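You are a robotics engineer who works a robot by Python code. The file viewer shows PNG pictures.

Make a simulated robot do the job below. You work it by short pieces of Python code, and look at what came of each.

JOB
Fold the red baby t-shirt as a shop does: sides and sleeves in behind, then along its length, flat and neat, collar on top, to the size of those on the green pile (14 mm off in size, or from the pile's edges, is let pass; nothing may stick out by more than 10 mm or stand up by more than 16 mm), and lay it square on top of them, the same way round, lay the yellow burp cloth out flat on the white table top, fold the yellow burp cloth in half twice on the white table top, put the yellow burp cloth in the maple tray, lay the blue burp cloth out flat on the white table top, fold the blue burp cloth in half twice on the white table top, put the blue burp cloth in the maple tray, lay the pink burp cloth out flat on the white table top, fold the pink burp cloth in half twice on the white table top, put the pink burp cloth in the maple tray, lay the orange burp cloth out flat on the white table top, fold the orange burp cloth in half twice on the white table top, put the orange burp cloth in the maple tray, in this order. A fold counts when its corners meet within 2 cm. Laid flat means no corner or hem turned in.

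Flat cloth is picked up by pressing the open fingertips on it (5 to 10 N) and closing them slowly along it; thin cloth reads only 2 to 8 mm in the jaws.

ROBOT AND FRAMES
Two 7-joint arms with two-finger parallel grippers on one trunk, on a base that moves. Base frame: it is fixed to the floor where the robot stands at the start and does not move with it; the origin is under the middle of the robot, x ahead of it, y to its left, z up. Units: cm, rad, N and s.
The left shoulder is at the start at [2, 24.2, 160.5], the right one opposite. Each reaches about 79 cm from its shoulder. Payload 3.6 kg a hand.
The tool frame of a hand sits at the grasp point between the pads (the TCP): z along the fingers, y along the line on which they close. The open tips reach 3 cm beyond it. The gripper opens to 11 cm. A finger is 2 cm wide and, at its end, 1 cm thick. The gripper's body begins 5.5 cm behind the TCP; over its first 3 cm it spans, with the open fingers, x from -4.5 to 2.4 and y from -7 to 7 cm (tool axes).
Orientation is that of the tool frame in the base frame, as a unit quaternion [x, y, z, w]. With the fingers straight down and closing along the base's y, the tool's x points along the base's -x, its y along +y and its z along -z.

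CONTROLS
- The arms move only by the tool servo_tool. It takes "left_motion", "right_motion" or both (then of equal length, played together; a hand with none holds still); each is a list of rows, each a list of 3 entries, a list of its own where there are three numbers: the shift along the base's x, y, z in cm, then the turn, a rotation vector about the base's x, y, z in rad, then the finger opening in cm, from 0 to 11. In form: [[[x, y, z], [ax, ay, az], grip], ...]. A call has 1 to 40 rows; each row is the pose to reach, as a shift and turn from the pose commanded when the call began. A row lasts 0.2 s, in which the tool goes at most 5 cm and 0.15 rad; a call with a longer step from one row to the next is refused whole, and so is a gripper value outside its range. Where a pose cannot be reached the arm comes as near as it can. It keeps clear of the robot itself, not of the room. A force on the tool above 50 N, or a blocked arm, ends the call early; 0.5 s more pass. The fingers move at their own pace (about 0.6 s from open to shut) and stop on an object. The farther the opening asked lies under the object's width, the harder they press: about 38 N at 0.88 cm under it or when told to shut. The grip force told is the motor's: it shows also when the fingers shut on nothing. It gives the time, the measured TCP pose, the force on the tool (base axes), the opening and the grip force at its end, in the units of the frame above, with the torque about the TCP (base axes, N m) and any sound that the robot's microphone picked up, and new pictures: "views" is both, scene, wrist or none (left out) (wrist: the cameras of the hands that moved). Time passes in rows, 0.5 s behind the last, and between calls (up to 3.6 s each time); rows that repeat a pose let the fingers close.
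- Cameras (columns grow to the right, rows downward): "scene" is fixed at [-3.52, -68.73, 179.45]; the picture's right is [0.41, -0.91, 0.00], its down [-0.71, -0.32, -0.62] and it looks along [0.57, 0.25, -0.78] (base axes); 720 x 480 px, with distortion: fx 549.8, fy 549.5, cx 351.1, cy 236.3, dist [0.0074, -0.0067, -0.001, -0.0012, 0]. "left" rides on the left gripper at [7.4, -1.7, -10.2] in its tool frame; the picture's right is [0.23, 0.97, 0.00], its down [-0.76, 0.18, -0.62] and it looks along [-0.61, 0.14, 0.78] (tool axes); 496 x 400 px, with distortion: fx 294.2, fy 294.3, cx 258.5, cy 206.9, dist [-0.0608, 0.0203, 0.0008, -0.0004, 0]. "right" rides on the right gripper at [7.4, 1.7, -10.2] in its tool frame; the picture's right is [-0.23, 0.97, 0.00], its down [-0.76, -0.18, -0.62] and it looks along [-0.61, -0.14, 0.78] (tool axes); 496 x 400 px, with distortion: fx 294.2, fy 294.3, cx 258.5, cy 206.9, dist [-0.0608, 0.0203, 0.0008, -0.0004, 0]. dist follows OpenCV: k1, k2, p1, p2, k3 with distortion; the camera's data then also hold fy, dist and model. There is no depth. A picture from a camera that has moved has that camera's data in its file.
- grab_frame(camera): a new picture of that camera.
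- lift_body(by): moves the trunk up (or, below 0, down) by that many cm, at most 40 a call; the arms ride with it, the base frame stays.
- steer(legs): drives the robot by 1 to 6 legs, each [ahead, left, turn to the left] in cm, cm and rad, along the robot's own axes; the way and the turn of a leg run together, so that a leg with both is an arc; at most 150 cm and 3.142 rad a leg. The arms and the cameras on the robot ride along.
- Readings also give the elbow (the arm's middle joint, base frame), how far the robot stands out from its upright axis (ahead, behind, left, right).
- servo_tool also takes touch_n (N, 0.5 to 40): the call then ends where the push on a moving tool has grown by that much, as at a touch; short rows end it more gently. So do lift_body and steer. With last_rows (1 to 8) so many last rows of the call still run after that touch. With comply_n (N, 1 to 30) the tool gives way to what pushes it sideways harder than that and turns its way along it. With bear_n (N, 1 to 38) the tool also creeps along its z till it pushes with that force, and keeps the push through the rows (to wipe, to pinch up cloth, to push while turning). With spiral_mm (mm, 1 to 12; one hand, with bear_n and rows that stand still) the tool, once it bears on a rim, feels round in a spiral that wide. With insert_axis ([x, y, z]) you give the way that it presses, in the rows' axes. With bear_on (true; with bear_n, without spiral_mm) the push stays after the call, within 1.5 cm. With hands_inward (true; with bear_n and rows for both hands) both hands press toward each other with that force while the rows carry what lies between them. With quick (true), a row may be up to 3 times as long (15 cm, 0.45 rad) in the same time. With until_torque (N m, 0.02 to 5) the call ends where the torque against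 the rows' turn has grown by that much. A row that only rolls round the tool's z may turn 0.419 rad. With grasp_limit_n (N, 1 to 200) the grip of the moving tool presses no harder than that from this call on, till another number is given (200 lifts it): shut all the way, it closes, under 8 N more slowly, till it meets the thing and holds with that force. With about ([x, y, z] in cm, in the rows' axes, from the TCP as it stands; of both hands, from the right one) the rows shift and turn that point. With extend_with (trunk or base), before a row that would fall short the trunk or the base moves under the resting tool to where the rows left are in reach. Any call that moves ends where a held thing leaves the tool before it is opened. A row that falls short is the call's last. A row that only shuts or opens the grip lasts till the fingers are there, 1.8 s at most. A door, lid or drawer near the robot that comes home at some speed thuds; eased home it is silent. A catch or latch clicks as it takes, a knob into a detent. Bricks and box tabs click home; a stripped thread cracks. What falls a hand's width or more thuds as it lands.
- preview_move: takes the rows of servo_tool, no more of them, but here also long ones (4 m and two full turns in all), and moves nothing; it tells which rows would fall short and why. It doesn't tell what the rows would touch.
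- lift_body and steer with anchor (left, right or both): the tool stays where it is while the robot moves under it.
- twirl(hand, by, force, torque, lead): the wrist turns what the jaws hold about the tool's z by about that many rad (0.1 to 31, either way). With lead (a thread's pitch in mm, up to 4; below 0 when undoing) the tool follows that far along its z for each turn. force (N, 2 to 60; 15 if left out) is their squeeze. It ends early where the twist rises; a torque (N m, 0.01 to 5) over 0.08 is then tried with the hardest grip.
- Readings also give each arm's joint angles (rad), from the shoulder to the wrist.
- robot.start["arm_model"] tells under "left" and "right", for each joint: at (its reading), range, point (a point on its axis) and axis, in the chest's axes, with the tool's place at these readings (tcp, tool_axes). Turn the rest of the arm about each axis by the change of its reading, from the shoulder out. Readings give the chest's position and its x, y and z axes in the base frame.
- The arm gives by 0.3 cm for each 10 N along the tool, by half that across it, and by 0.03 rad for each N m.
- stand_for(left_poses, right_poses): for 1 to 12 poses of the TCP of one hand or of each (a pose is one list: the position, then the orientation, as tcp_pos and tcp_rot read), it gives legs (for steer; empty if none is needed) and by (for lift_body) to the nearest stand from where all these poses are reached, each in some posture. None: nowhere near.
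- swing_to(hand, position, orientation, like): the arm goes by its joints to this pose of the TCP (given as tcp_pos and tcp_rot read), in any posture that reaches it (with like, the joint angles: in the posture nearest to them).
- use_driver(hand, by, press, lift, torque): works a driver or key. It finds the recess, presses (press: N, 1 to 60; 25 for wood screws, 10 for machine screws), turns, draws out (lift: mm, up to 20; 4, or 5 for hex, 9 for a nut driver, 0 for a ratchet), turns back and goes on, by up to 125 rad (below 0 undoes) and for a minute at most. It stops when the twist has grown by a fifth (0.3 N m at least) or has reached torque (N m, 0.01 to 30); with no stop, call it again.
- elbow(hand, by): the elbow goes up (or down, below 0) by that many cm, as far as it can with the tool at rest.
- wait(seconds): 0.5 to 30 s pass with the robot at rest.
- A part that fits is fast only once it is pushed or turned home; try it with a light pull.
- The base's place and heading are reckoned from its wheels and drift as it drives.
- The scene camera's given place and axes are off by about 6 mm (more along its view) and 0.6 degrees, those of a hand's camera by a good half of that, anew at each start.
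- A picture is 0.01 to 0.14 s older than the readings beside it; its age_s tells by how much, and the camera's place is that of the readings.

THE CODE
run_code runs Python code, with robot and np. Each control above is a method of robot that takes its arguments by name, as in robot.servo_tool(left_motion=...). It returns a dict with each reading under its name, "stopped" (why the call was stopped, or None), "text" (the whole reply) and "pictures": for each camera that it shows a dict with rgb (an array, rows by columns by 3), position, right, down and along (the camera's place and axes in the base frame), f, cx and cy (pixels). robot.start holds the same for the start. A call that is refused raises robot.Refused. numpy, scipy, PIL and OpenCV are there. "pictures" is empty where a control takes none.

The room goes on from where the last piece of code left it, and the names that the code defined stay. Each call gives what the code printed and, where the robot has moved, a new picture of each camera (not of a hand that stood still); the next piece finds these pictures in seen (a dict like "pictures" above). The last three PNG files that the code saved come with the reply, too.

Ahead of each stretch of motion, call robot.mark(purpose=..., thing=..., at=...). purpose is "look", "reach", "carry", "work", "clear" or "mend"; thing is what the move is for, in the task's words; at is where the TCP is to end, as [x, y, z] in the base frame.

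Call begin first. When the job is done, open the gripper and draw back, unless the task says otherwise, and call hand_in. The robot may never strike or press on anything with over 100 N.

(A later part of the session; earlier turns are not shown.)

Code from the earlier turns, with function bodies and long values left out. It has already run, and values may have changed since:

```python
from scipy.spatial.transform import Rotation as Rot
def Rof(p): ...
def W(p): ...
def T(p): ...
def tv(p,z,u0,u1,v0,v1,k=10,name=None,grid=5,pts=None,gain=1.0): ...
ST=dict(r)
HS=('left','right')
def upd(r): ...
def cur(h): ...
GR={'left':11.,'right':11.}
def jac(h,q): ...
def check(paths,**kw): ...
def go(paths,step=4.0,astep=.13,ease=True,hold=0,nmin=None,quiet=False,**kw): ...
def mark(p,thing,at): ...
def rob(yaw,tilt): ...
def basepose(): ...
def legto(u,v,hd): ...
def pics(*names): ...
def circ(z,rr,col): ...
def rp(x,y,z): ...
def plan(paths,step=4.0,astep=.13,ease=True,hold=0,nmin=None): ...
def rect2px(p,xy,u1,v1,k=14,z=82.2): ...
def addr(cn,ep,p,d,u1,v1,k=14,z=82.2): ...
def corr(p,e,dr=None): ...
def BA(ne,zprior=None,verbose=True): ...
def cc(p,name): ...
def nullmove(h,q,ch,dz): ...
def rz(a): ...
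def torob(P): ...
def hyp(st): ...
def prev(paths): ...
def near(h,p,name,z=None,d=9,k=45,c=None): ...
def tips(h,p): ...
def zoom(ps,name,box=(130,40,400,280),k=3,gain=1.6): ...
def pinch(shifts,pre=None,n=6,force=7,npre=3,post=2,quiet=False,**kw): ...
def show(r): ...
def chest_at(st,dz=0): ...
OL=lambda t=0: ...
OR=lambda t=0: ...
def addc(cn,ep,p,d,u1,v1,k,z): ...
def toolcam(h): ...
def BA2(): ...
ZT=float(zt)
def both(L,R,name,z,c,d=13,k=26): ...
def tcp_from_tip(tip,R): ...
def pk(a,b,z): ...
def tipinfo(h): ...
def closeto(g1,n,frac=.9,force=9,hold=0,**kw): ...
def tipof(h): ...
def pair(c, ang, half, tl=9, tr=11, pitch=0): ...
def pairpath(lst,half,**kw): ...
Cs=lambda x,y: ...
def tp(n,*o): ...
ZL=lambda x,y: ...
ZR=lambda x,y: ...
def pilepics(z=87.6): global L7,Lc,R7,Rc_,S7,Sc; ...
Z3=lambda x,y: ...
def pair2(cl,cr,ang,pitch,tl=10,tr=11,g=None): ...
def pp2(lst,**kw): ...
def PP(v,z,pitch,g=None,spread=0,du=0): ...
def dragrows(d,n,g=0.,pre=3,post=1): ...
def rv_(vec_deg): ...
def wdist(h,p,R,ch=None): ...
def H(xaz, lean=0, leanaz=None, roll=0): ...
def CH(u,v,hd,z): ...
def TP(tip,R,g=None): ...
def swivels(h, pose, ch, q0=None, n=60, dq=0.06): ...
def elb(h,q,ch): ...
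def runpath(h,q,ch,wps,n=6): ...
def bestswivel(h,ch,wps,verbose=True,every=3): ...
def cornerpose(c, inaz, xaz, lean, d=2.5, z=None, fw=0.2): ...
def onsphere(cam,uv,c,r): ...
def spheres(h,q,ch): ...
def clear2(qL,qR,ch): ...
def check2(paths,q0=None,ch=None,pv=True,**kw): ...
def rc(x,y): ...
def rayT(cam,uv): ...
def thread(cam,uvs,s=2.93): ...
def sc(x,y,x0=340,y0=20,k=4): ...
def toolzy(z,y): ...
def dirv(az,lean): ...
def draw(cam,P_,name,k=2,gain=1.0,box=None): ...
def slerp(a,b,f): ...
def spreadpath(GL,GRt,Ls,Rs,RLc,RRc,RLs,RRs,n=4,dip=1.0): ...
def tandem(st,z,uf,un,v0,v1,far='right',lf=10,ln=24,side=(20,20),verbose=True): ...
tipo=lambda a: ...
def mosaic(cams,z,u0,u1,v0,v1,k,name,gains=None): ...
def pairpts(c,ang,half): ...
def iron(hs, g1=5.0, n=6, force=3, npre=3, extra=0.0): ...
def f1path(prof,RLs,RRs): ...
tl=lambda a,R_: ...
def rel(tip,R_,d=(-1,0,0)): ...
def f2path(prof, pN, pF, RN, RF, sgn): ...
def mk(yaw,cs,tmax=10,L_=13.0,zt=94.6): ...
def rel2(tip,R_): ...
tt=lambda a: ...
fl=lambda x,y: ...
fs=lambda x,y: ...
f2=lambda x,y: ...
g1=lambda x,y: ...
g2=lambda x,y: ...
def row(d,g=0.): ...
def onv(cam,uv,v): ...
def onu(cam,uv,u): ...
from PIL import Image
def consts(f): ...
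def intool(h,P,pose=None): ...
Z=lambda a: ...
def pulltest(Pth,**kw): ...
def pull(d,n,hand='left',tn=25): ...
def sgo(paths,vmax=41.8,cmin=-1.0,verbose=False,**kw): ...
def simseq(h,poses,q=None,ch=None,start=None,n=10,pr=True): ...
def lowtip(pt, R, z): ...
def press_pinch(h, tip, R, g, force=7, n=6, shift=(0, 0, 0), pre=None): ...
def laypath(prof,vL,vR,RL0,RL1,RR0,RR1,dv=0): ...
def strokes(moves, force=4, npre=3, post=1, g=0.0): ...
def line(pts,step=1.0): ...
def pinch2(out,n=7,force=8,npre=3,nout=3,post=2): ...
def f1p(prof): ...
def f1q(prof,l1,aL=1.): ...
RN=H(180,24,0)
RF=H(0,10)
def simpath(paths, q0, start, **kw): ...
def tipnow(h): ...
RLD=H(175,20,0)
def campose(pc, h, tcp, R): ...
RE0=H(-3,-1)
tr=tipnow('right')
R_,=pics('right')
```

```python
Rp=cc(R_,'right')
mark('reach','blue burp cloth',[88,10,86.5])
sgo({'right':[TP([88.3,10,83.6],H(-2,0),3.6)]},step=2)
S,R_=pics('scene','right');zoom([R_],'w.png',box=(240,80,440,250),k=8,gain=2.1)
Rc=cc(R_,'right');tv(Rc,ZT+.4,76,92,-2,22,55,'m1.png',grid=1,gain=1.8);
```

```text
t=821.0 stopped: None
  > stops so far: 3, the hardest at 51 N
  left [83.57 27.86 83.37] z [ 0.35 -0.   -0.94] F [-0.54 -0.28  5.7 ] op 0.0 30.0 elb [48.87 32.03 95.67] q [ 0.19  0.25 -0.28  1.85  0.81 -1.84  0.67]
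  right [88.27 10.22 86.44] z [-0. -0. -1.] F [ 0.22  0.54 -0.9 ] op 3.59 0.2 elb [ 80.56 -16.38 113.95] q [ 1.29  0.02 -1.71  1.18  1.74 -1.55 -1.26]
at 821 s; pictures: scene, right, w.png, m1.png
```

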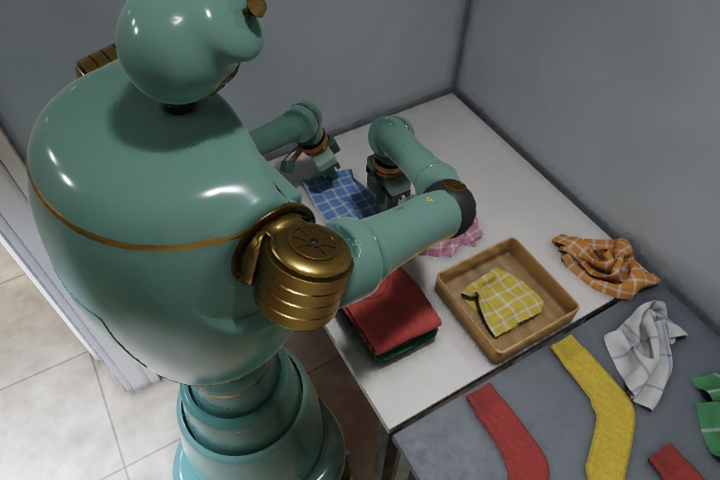

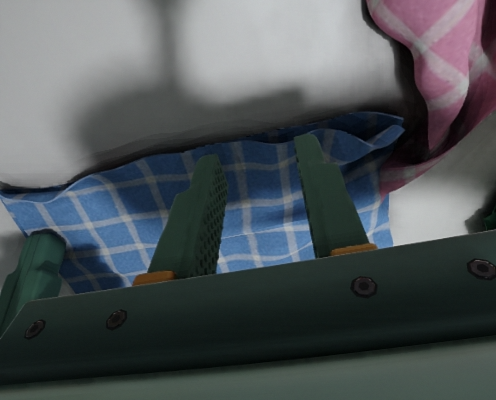

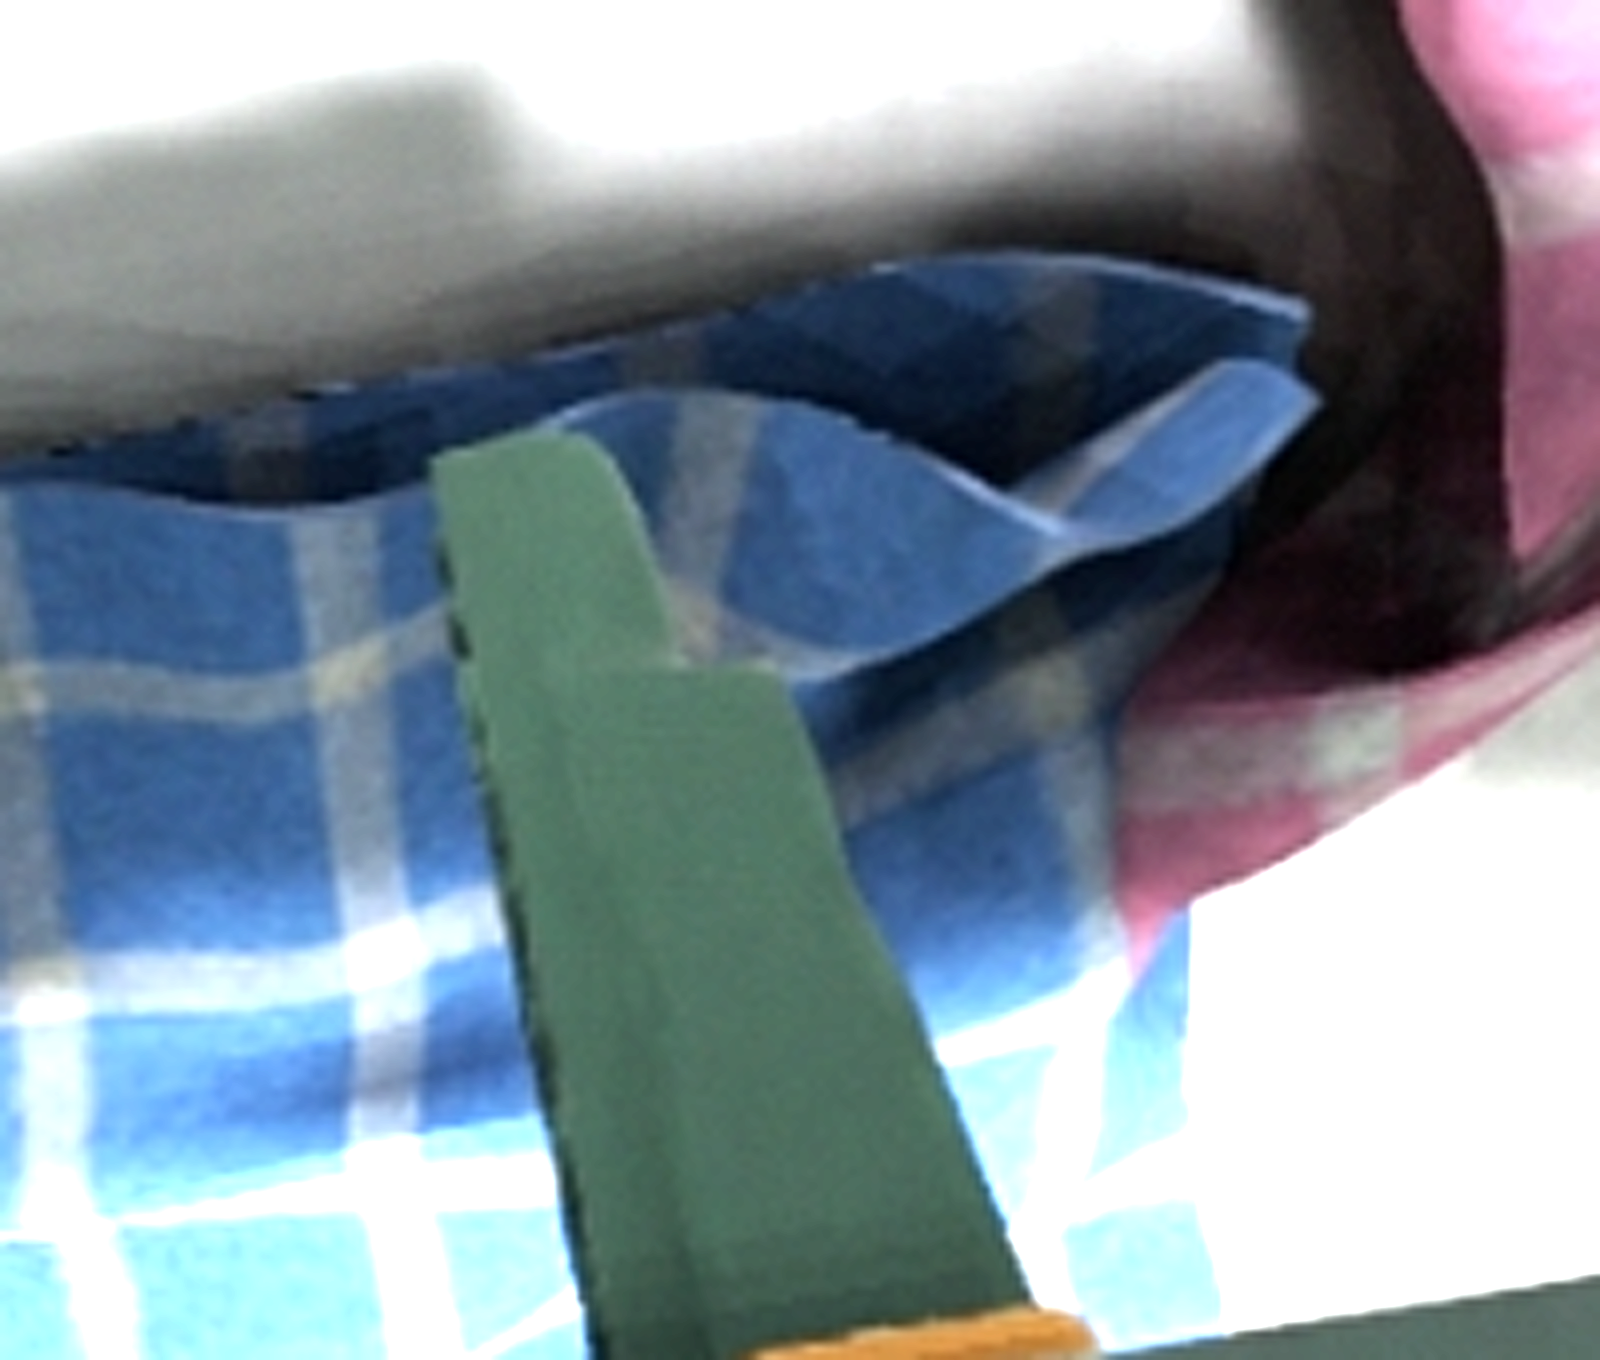

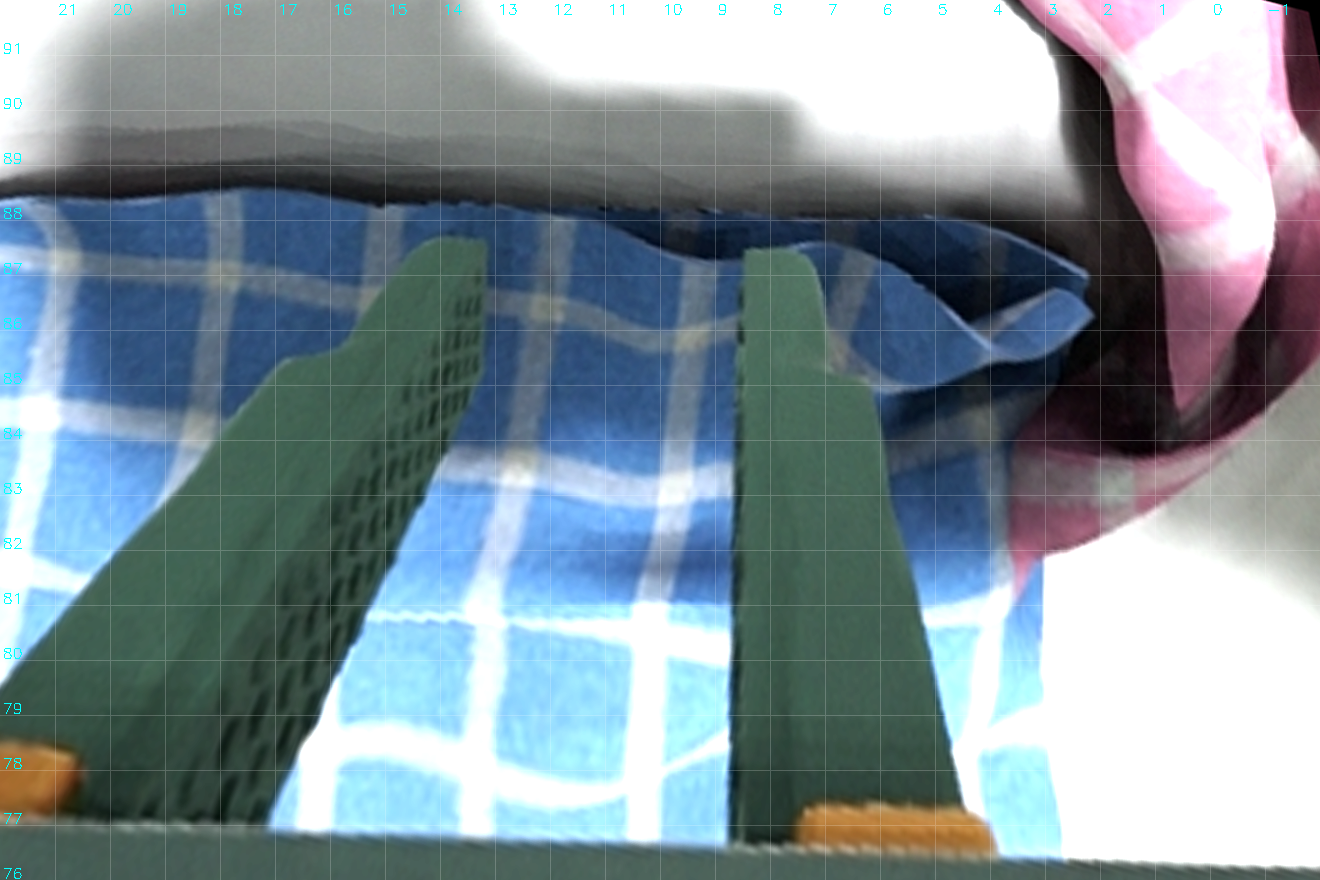

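```python
pN=np.array([77.8,16.6,ZT+.85]);pF=np.array([87.0,15.9,ZT+.55]);G2=4.6
tl_=tipnow('left');tr=tipnow('right')
mark('reach','blue burp cloth',pN+[-1.2,0,2.7])
sgo({'left':[TP(tl_+[-.4,0,1.5],RLD,0),TP([80.5,23,84],H(178,22,0),2.5),TP(pN+[-.5,0,2.4],RN,G2)],
     'right':[TP(tr+[-.2,1,0],H(-2,2),3.8),TP([87.4,14,83.3],H(-1,7),4.3),TP(pF+[0,0,2.2],RF,G2)]},step=3)
L,R_=pics('left','right')
a=tv(cc(L,'left'),ZT+.55,70,92,0,33,27,None,grid=2,pts=[pN,pF],gain=1.4);b=tv(cc(R_,'right'),ZT+.55,74,96,0,33,27,None,grid=2,pts=[pN,pF],gain=1.4)
Image.fromarray(np.hstack([a,b])).save('m1.png')
```

```text
t=823.3 stopped: None
  > stops so far: 3, the hardest at 51 N
  left [76.   16.55 85.64] z [ 0.4   0.01 -0.92] F [0.16 0.12 0.5 ] op 4.59 0.0 elb [42.59 25.47 94.59] q [-0.04  0.09 -0.49  2.15  0.52 -1.95  0.95]
  right [86.45 16.01 85.87] z [ 0.17 -0.   -0.99] F [0.46 0.22 0.1 ] op 4.61 0.1 elb [ 78.39 -11.03 113.82] q [ 1.28 -0.16 -1.78  1.09  1.55 -1.51 -1.15]
at 823 s; pictures: scene, right, left, m1.png
```

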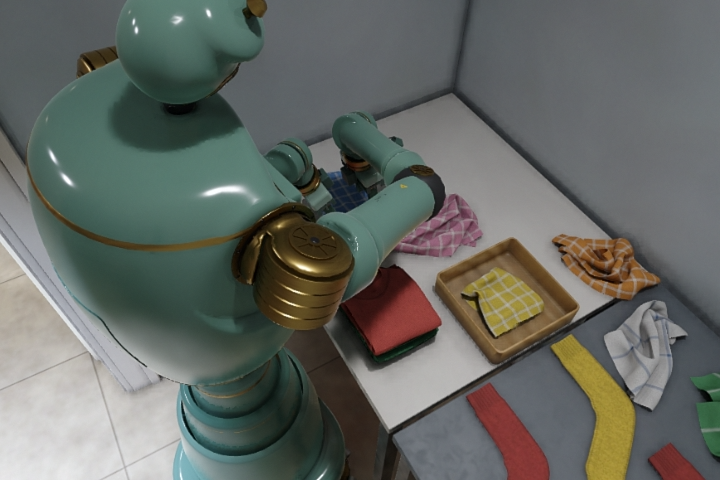

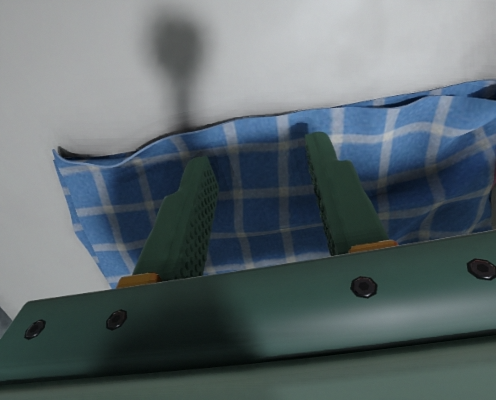

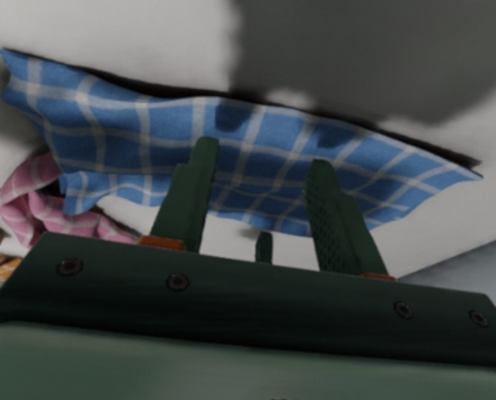

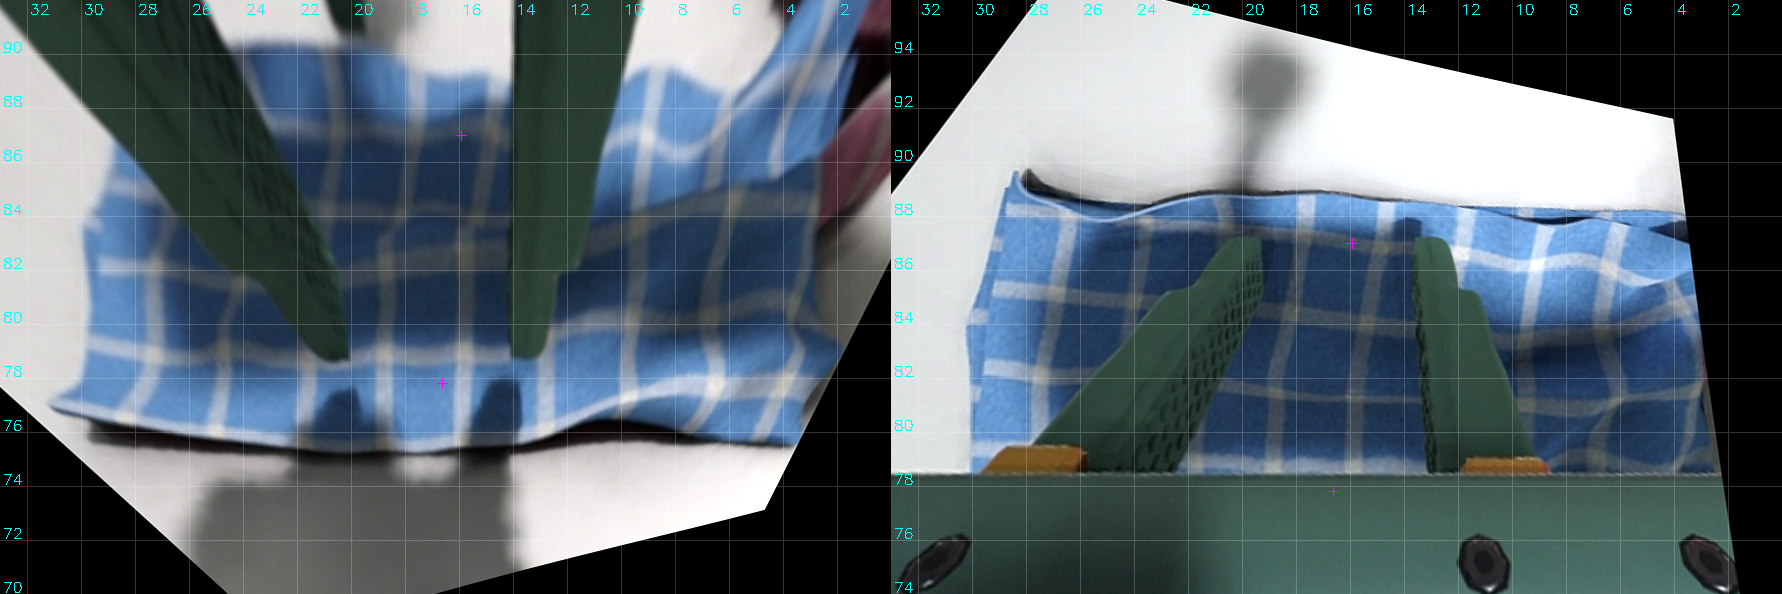

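```python
pN=np.array([77.7,16.4,ZT+.85]);pF=np.array([87.1,15.45,ZT+.5])
RN2=rv_([0,0,-4])*RN;RF2=rv_([0,0,-4])*H(0,7)
t0={h:np.array(robot.wait(seconds=.5)[h+'_torque']) for h in['left']} if False else None
T0={h:T(np.array(ST[h+'_torque']))-T(np.zeros(3)) for h in HS};print(T0)
sgo({'left':[TP(pN,RN2,G2)],'right':[TP(pF,RF2,G2)]},step=1.3)
r=strokes({'left':[[0,0,0]],'right':[[0,0,0]]},force=10.5,npre=2,post=1)
for h in HS: print(h,'torque',(T(np.array(ST[h+'_torque']))-T(np.zeros(3))).round(3));tipinfo(h)
print(r['text'][:900])
```

```text
{'left': array([-0.01,  0.  ,  0.05]), 'right': array([0.02, 0.01, 0.01])}
t=824.6 stopped: None
  > stops so far: 3, the hardest at 51 N
  left [76.56 16.51 83.66] z [ 0.41 -0.03 -0.91] F [-0.26  0.18  0.3 ] op 4.59 0.1 elb [42.43 27.75 94.53] q [-0.02  0.17 -0.52  2.09  0.53 -1.81  0.88]
  right [86.81 15.47 83.44] z [ 0.12 -0.01 -0.99] F [0.18 0.26 1.3 ] op 4.61 0.0 elb [ 77.52 -10.97 112.08] q [ 1.22 -0.17 -1.76  0.99  1.55 -1.47 -1.18]
t=825.6 stopped: None
  > stops so far: 3, the hardest at 51 N
  left [76.69 16.57 83.4 ] z [ 0.41 -0.03 -0.91] F [-2.82 -0.22  9.9 ] op 4.59 0.0 elb [43.17 28.12 94.27] q [-0.02  0.17 -0.52  2.07  0.52 -1.79  0.87]
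  right [86.8  15.49 83.4 ] z [ 0.13 -0.01 -0.99] F [ 0.42 -0.56 11.5 ] op 4.63 0.5 elb [ 77.59 -10.83 112.14] q [ 1.22 -0.18 -1.76  0.98  1.54 -1.47 -1.19]
left torque [0.04 0.06 0.02]
left pad low edges [[77.17, 18.84, 80.25], [78.99, 18.7, 81.07], [76.82, 14.26, 80.25], [78.64, 14.12, 81.07]]
right torque [-0.11  0.08  0.  ]
right pad low edges [[88.02, 13.09, 80.55], [86.04, 13.22, 80.29], [88.33, 17.71, 80.56], [86.35, 17.84, 80.3]]
clock: 825.6
left_tcp_pos: [71.53, -32.23, 83.4]
left_tcp_rot: [0.341, 0.917, -0.073, 0.196]
left_force: [-2.4, 1.5, 9.9]
left_mean force: [-0.69, 0.72, 5.47]
left_torque: [0.07, 0.02, 0.02]
left_opening: 4.59
left_grip_force: 0.0
left_joint angles: [-0.017, 0.168, -0.522, 2.066, 0.522, -1.792, 0.871]
left_elbow: [51.43, -3.03, 94.27]
right_tcp_pos: [79.02, -39.11, 83.4]
right_tcp_rot: [0.937, -0.344, 0.061, 0.022]
right_force: [0.0, -0.7, 11.5]
right_mean force: [0.72, 0.11, 8.12]
right_torque: [-0.04, 0.13, 0.0]
right_opening: 4.63
right_grip_force: 0.5
right_joint angles: [1.22, -0.176, -1.765, 0.984, 1.543, -1.47, -1.187]
right_elbow: [55.98, -54.81, 112.14]
left joints allow a turn about the tool's z of: [5.411, -0.524]
right joints allow a turn about the tool's z of: [4.189, -1.745]
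trunk travel left (down, up): [-37.1, 39.2]
robot x, y, heading: [34.9, -26.0, -0.471]
stands out: [
at 826 s; pictures: scene, right, left
```

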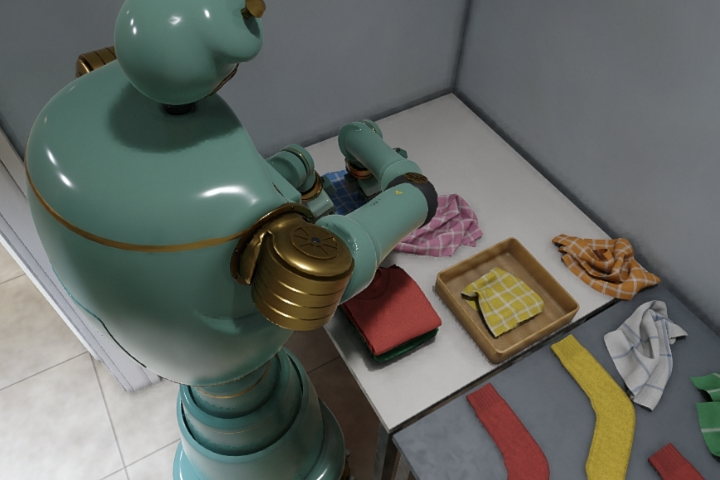

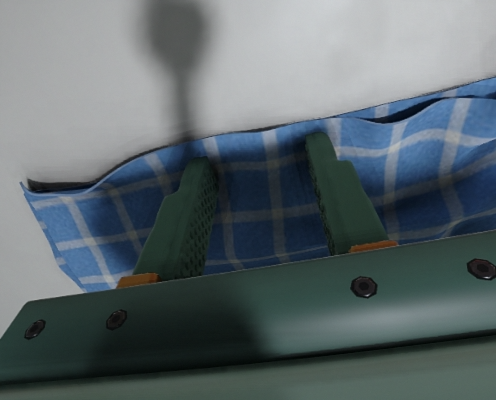

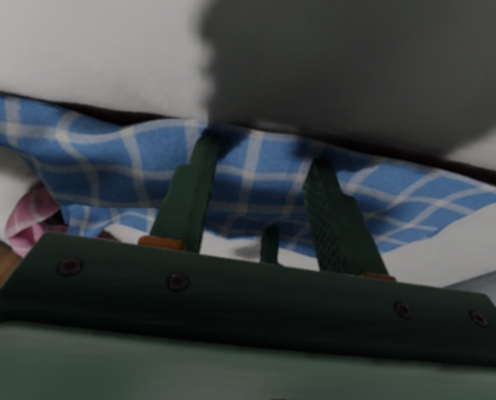

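```python
rot=list(map(float,W(np.array([-.008,0,0]))-W(np.zeros(3))))
def closing(g0,rv,n=9,npre=2,post=3): return [[[0,0,0],rv,float(g0)]]*npre+[[[0,0,0],rv,float(g0*(1-(i+1)/n))] for i in range(n)]+[[[0,0,0],rv,0.]]*post
r=upd(robot.servo_tool(left_motion=closing(G2,[0,0,0]),right_motion=closing(G2,rot),bear_n=10.5,views='none'));GR['left']=GR['right']=0.;show(r)
L,R_=pics('left','right')
zoom([L,R_],'w.png',box=(170,80,350,220),k=5.3,gain=2.0)
```

```text
t=835.0 stopped: None
  > stops so far: 3, the hardest at 51 N
  left [76.82 16.45 83.25] z [ 0.41 -0.04 -0.91] F [-0.95 -1.57 11.7 ] op 0.65 5.0 elb [43.16 27.83 94.38] q [-0.02  0.16 -0.52  2.06  0.52 -1.79  0.87]
  right [86.8  15.5  83.41] z [ 0.12 -0.01 -0.99] F [ 0.95  1.57 10.  ] op 0.63 4.4 elb [ 77.45 -10.31 112.1 ] q [ 1.22 -0.18 -1.76  0.98  1.55 -1.48 -1.19]
at 835 s; pictures: scene, right, left, w.png
```

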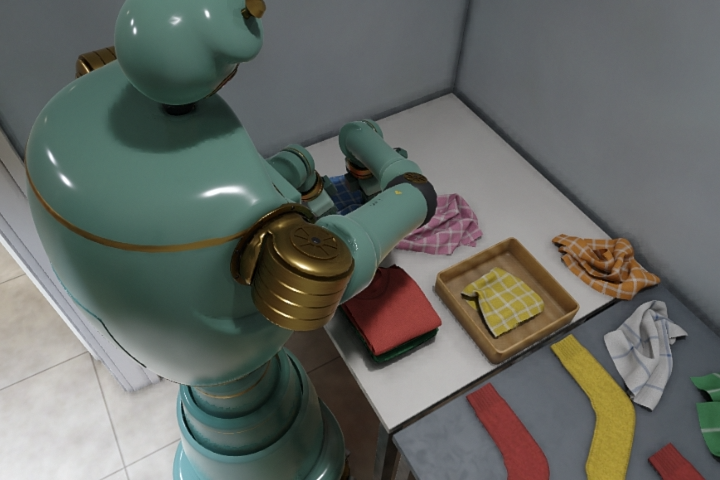

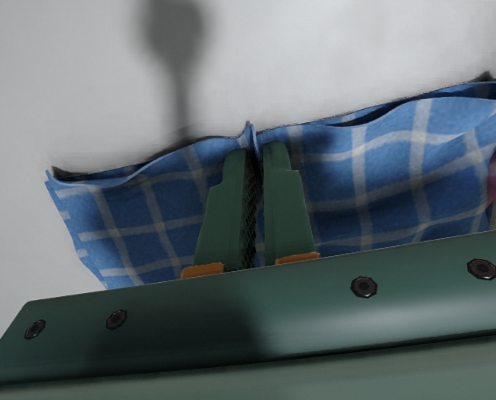

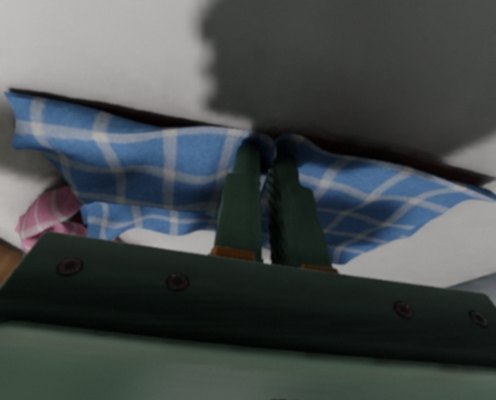

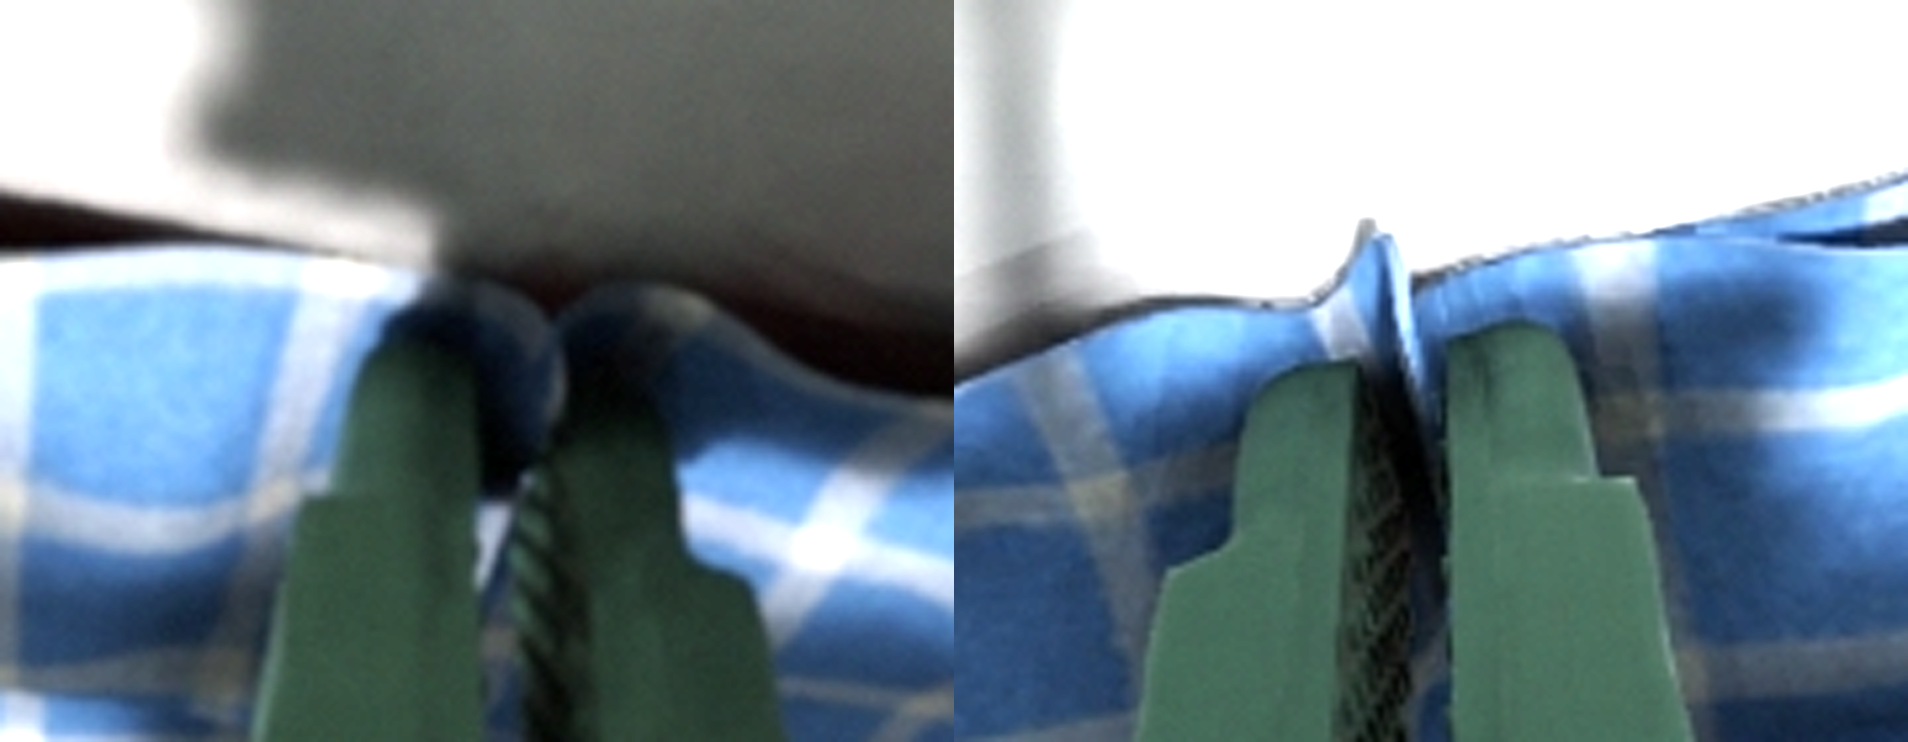

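```python
rw=[row([0,0,.1],0.)]*2+[row([0,0,.2],0.)]*3
r=upd(robot.servo_tool(left_motion=rw,right_motion=rw,views='none'));show(r)
L,R_=pics('left','right')
zoom([L,R_],'w.png',box=(170,80,350,220),k=5.3,gain=2.0)
```

```text
t=836.5 stopped: None
  > stops so far: 3, the hardest at 51 N
  left [76.82 16.51 83.25] z [ 0.41 -0.04 -0.91] F [-0.98  0.15  7.4 ] op 0.27 38.1 elb [42.71 28.22 94.27] q [-0.02  0.16 -0.52  2.06  0.52 -1.78  0.87]
  right [86.65 15.58 83.24] z [ 0.13 -0.01 -0.99] F [-0.55  1.58  7.4 ] op 0.32 38.0 elb [ 77.45 -10.31 112.1 ] q [ 1.22 -0.18 -1.76  0.99  1.54 -1.48 -1.18]
at 837 s; pictures: scene, right, left, w.png
```

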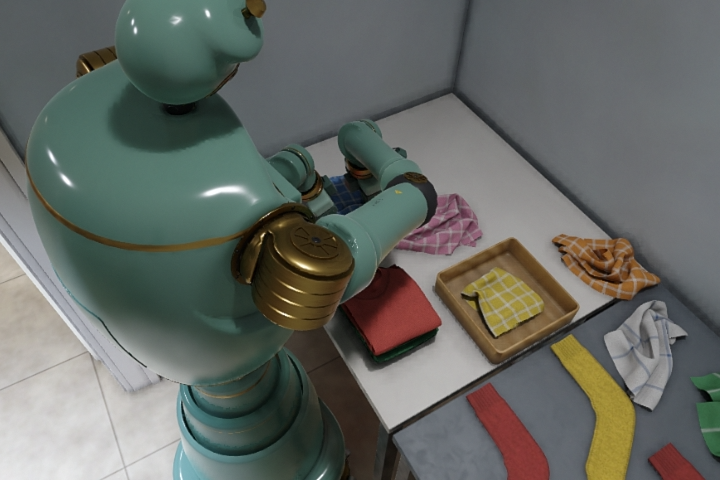

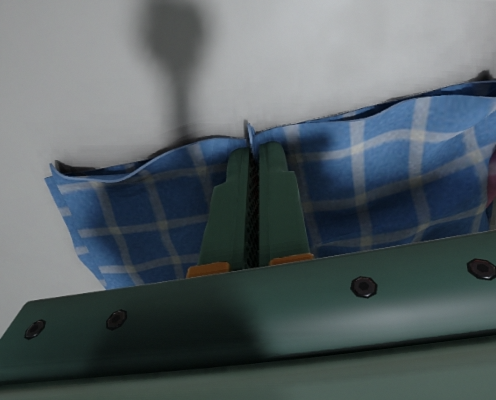

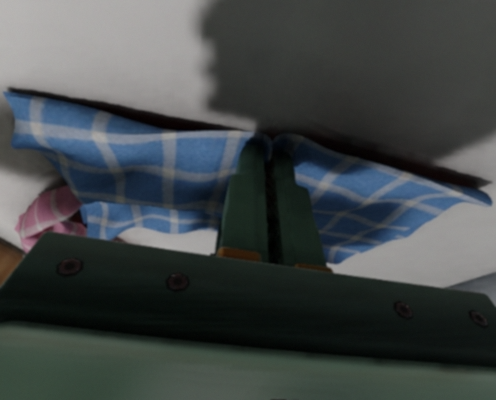

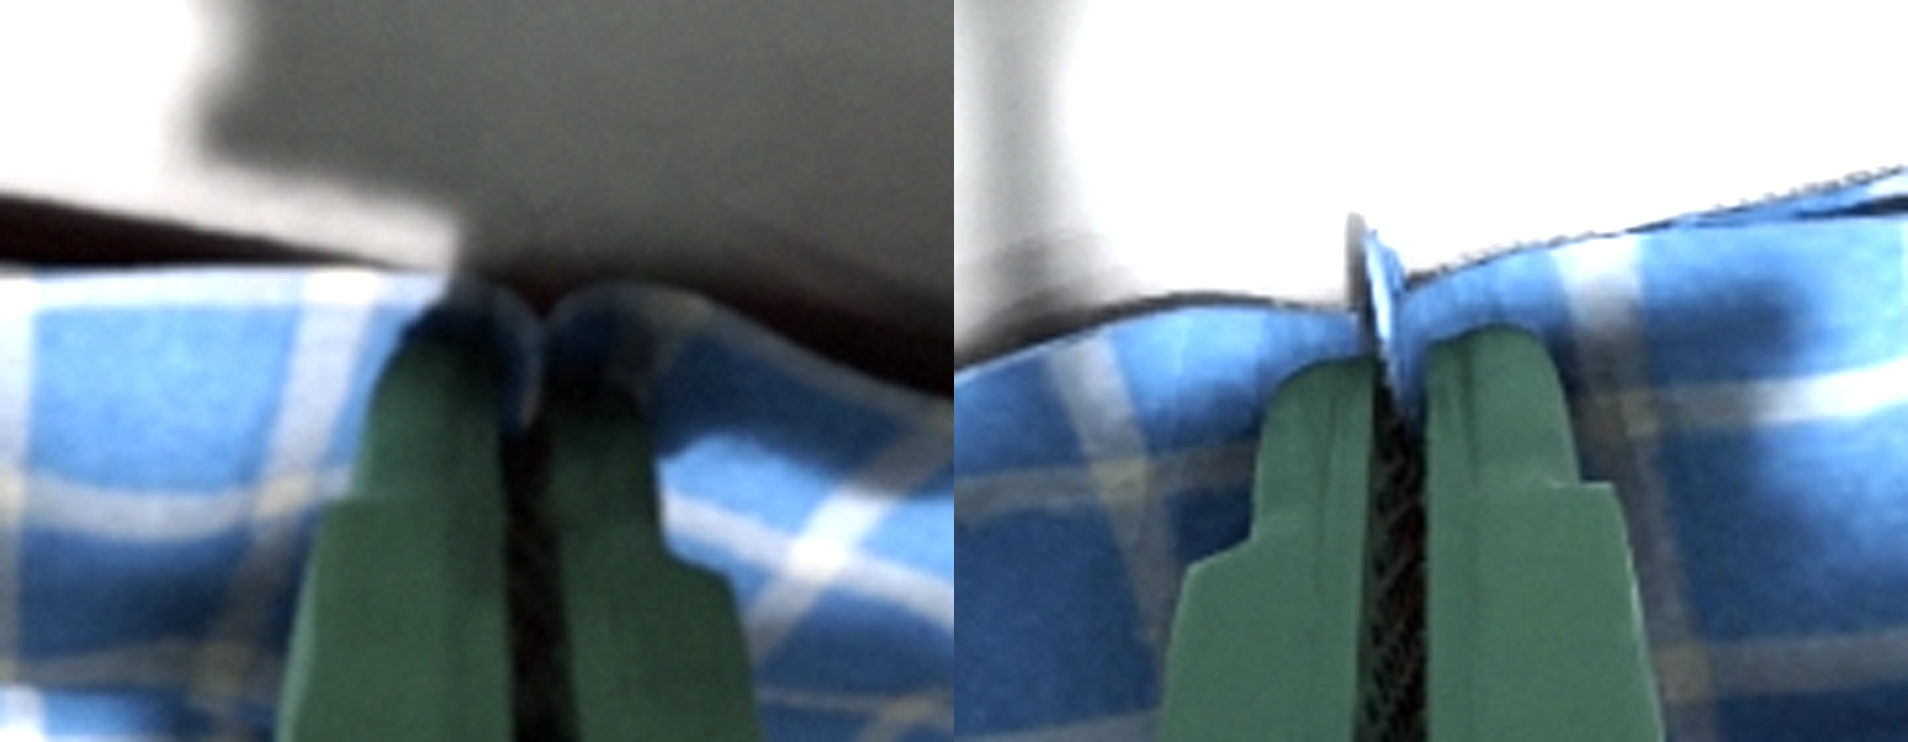

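```python
pN=tipnow('left');pF=tipnow('right');RN3=cur('left')[1];RF3=cur('right')[1];c0=(pN+pF)/2;print(pN,pF)
mark('work','blue burp cloth',[77.4,16.2,88.8])
pth=f2path([(c0[0],c0[1],ZT+.9,0,0),(c0[0]+.1,c0[1]-.1,82.5,0,0),(c0[0]+.5,c0[1]-.4,86,-2,0)],pN,pF,RN3,RF3,1)
sgo(pth,step=1.2)
L,R_=pics('left','right')
zoom([L,R_],'w.png',box=(100,30,440,290),k=2.8,gain=1.9)
```

```text
[78.06 16.4  80.52] [87.05 15.55 80.27]
t=838.3 stopped: None
  > stops so far: 3, the hardest at 51 N
  left [77.45 16.45 88.78] z [ 0.41 -0.04 -0.91] F [ 1.7  -0.11 -0.2 ] op 0.27 38.0 elb [44.16 25.22 94.36] q [ 0.01  0.06 -0.46  2.19  0.64 -2.07  0.87]
  right [87.34 14.96 88.81] z [ 0.13 -0.02 -0.99] F [-0.79  1.91 -0.6 ] op 0.32 38.1 elb [ 80.08 -12.15 114.61] q [ 1.32 -0.11 -1.72  1.15  1.65 -1.61 -1.05]
at 838 s; pictures: scene, right, left, w.png
```

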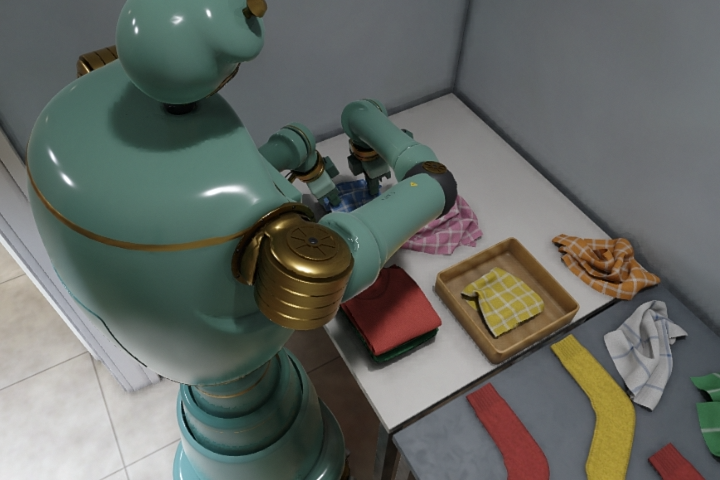

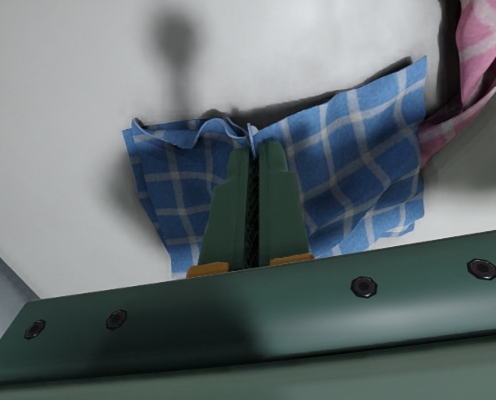

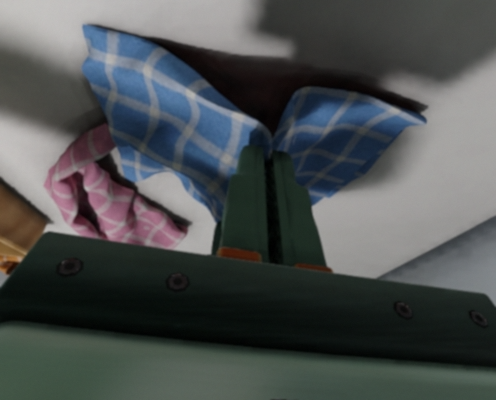

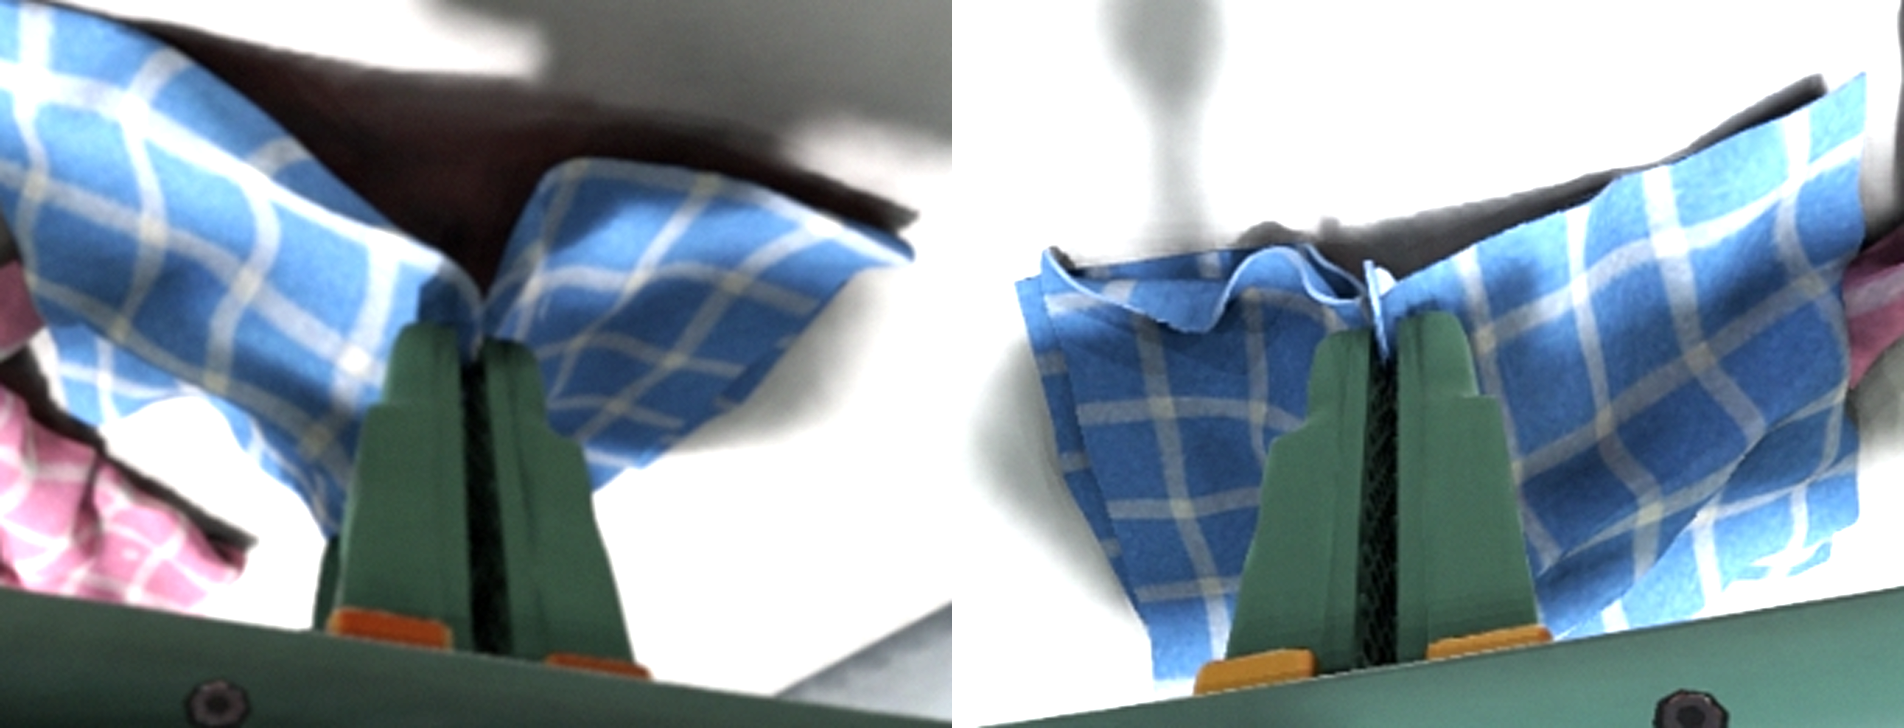

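```python
RNb=rv_([0,0,4])*RN3;RFb=rv_([0,0,4])*RF3
cN=(pN+pF)/2;pNb=cN+Rot.from_rotvec([0,0,np.radians(5)]).apply(pN-cN);pFb=cN+Rot.from_rotvec([0,0,np.radians(5)]).apply(pF-cN);print(pNb,pFb)
prof=[(83.5,15.3,90.5,-12,0),(85.5,14,94,-42,-6),(88.5,12,95,-75,-22),(90,11.3,94.6,-90,-36)]
pA=f2path(prof,pNb,pFb,RNb,RFb,1)
qa=check2(pA,step=3)
lay=[(88.8,11.3,91,-90,-40),(85.7,11.3,87.2,-90,-40),(81.8,11.3,84.3,-90,-40),(78,11.3,82.2,-90,-40),(75.5,11.3,81.4,-90,-40)]
pB=f2path(prof+lay,pNb,pFb,RNb,RFb,1);check2(pB,step=4,astep=.14);
```

```text
[78.04 16.01 80.52] [87.07 15.94 80.27]
16 rows: every row is in reach
  left q_end [ 0.36  0.19 -0.31  2.02  1.13 -1.81 -0.79] elb [54.1 31.1 96.6] | arm max v 37.1, elbow min z 94.3, q2min -0.04 q4min 2.02 q6 -2.58..-1.81 err 0.0
  right q_end [ 1.64  0.03 -1.98  1.73  1.54 -1.86  1.08] elb [ 82.8 -16.3 123.8] | arm max v 22.8, elbow min z 115.6, q2min -0.10 q4min 1.17 q6 -1.86..-1.64 err 0.0
  clearance 2.5 (19, 13) row 3
20 rows: every row is in reach
  left q_end [-0.29  0.29 -0.28  2.14  0.8  -1.13 -1.29] elb [34.5 31.1 96.6] | arm max v 37.1, elbow min z 94.3, q2min -0.04 q4min 2.02 q6 -2.58..-1.13 err 0.0
  right q_end [ 1.31 -0.26 -2.28  1.71  1.43 -2.06  1.63] elb [ 77.4  -8.9 113.6] | arm max v 22.7, elbow min z 113.6, q2min -0.26 q4min 1.18 q6 -2.06..-1.65 err 0.0
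  clearance 2.5 (19, 13) row 3
at 838 s; pictures: scene
```

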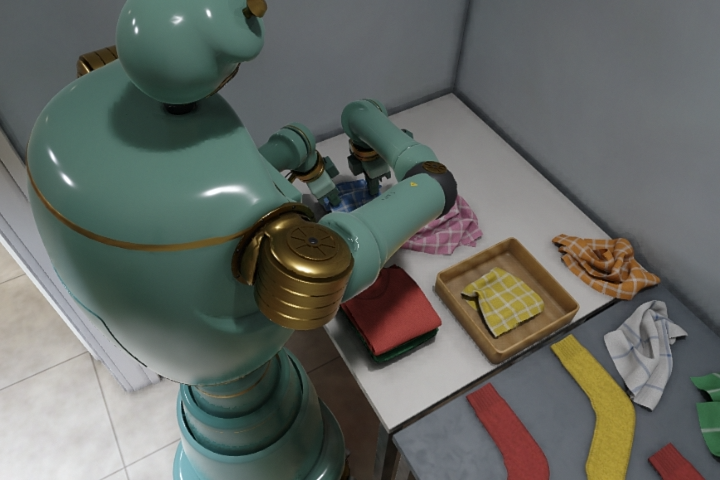

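```python
mark('work','blue burp cloth',[88,16,97])
sgo(pA,step=3)
S,L,R_=pics('scene','left','right')
zoom([L,R_],'w.png',box=(0,0,496,330),k=2,gain=1.7);zoom([S],'s.png',box=(290,130,520,290),k=6,gain=1.6)
```

```text
t=842.1 stopped: None
  > stops so far: 3, the hardest at 51 N
  left [88.53 16.95 97.03] z [ 0.53 -0.41 -0.74] F [0.66 0.62 1.2 ] op 0.27 37.6 elb [54.39 31.09 96.58] q [ 0.36  0.19 -0.32  2.02  1.13 -1.81 -0.79]
  right [88.09  7.29 97.04] z [ 0.58 -0.13 -0.81] F [-0.27 -0.82 -1.  ] op 0.29 37.6 elb [ 82.77 -16.16 124.35] q [ 1.66  0.02 -1.99  1.74  1.54 -1.85  1.08]
at 843 s; pictures: scene, right, left, w.png, s.png
```

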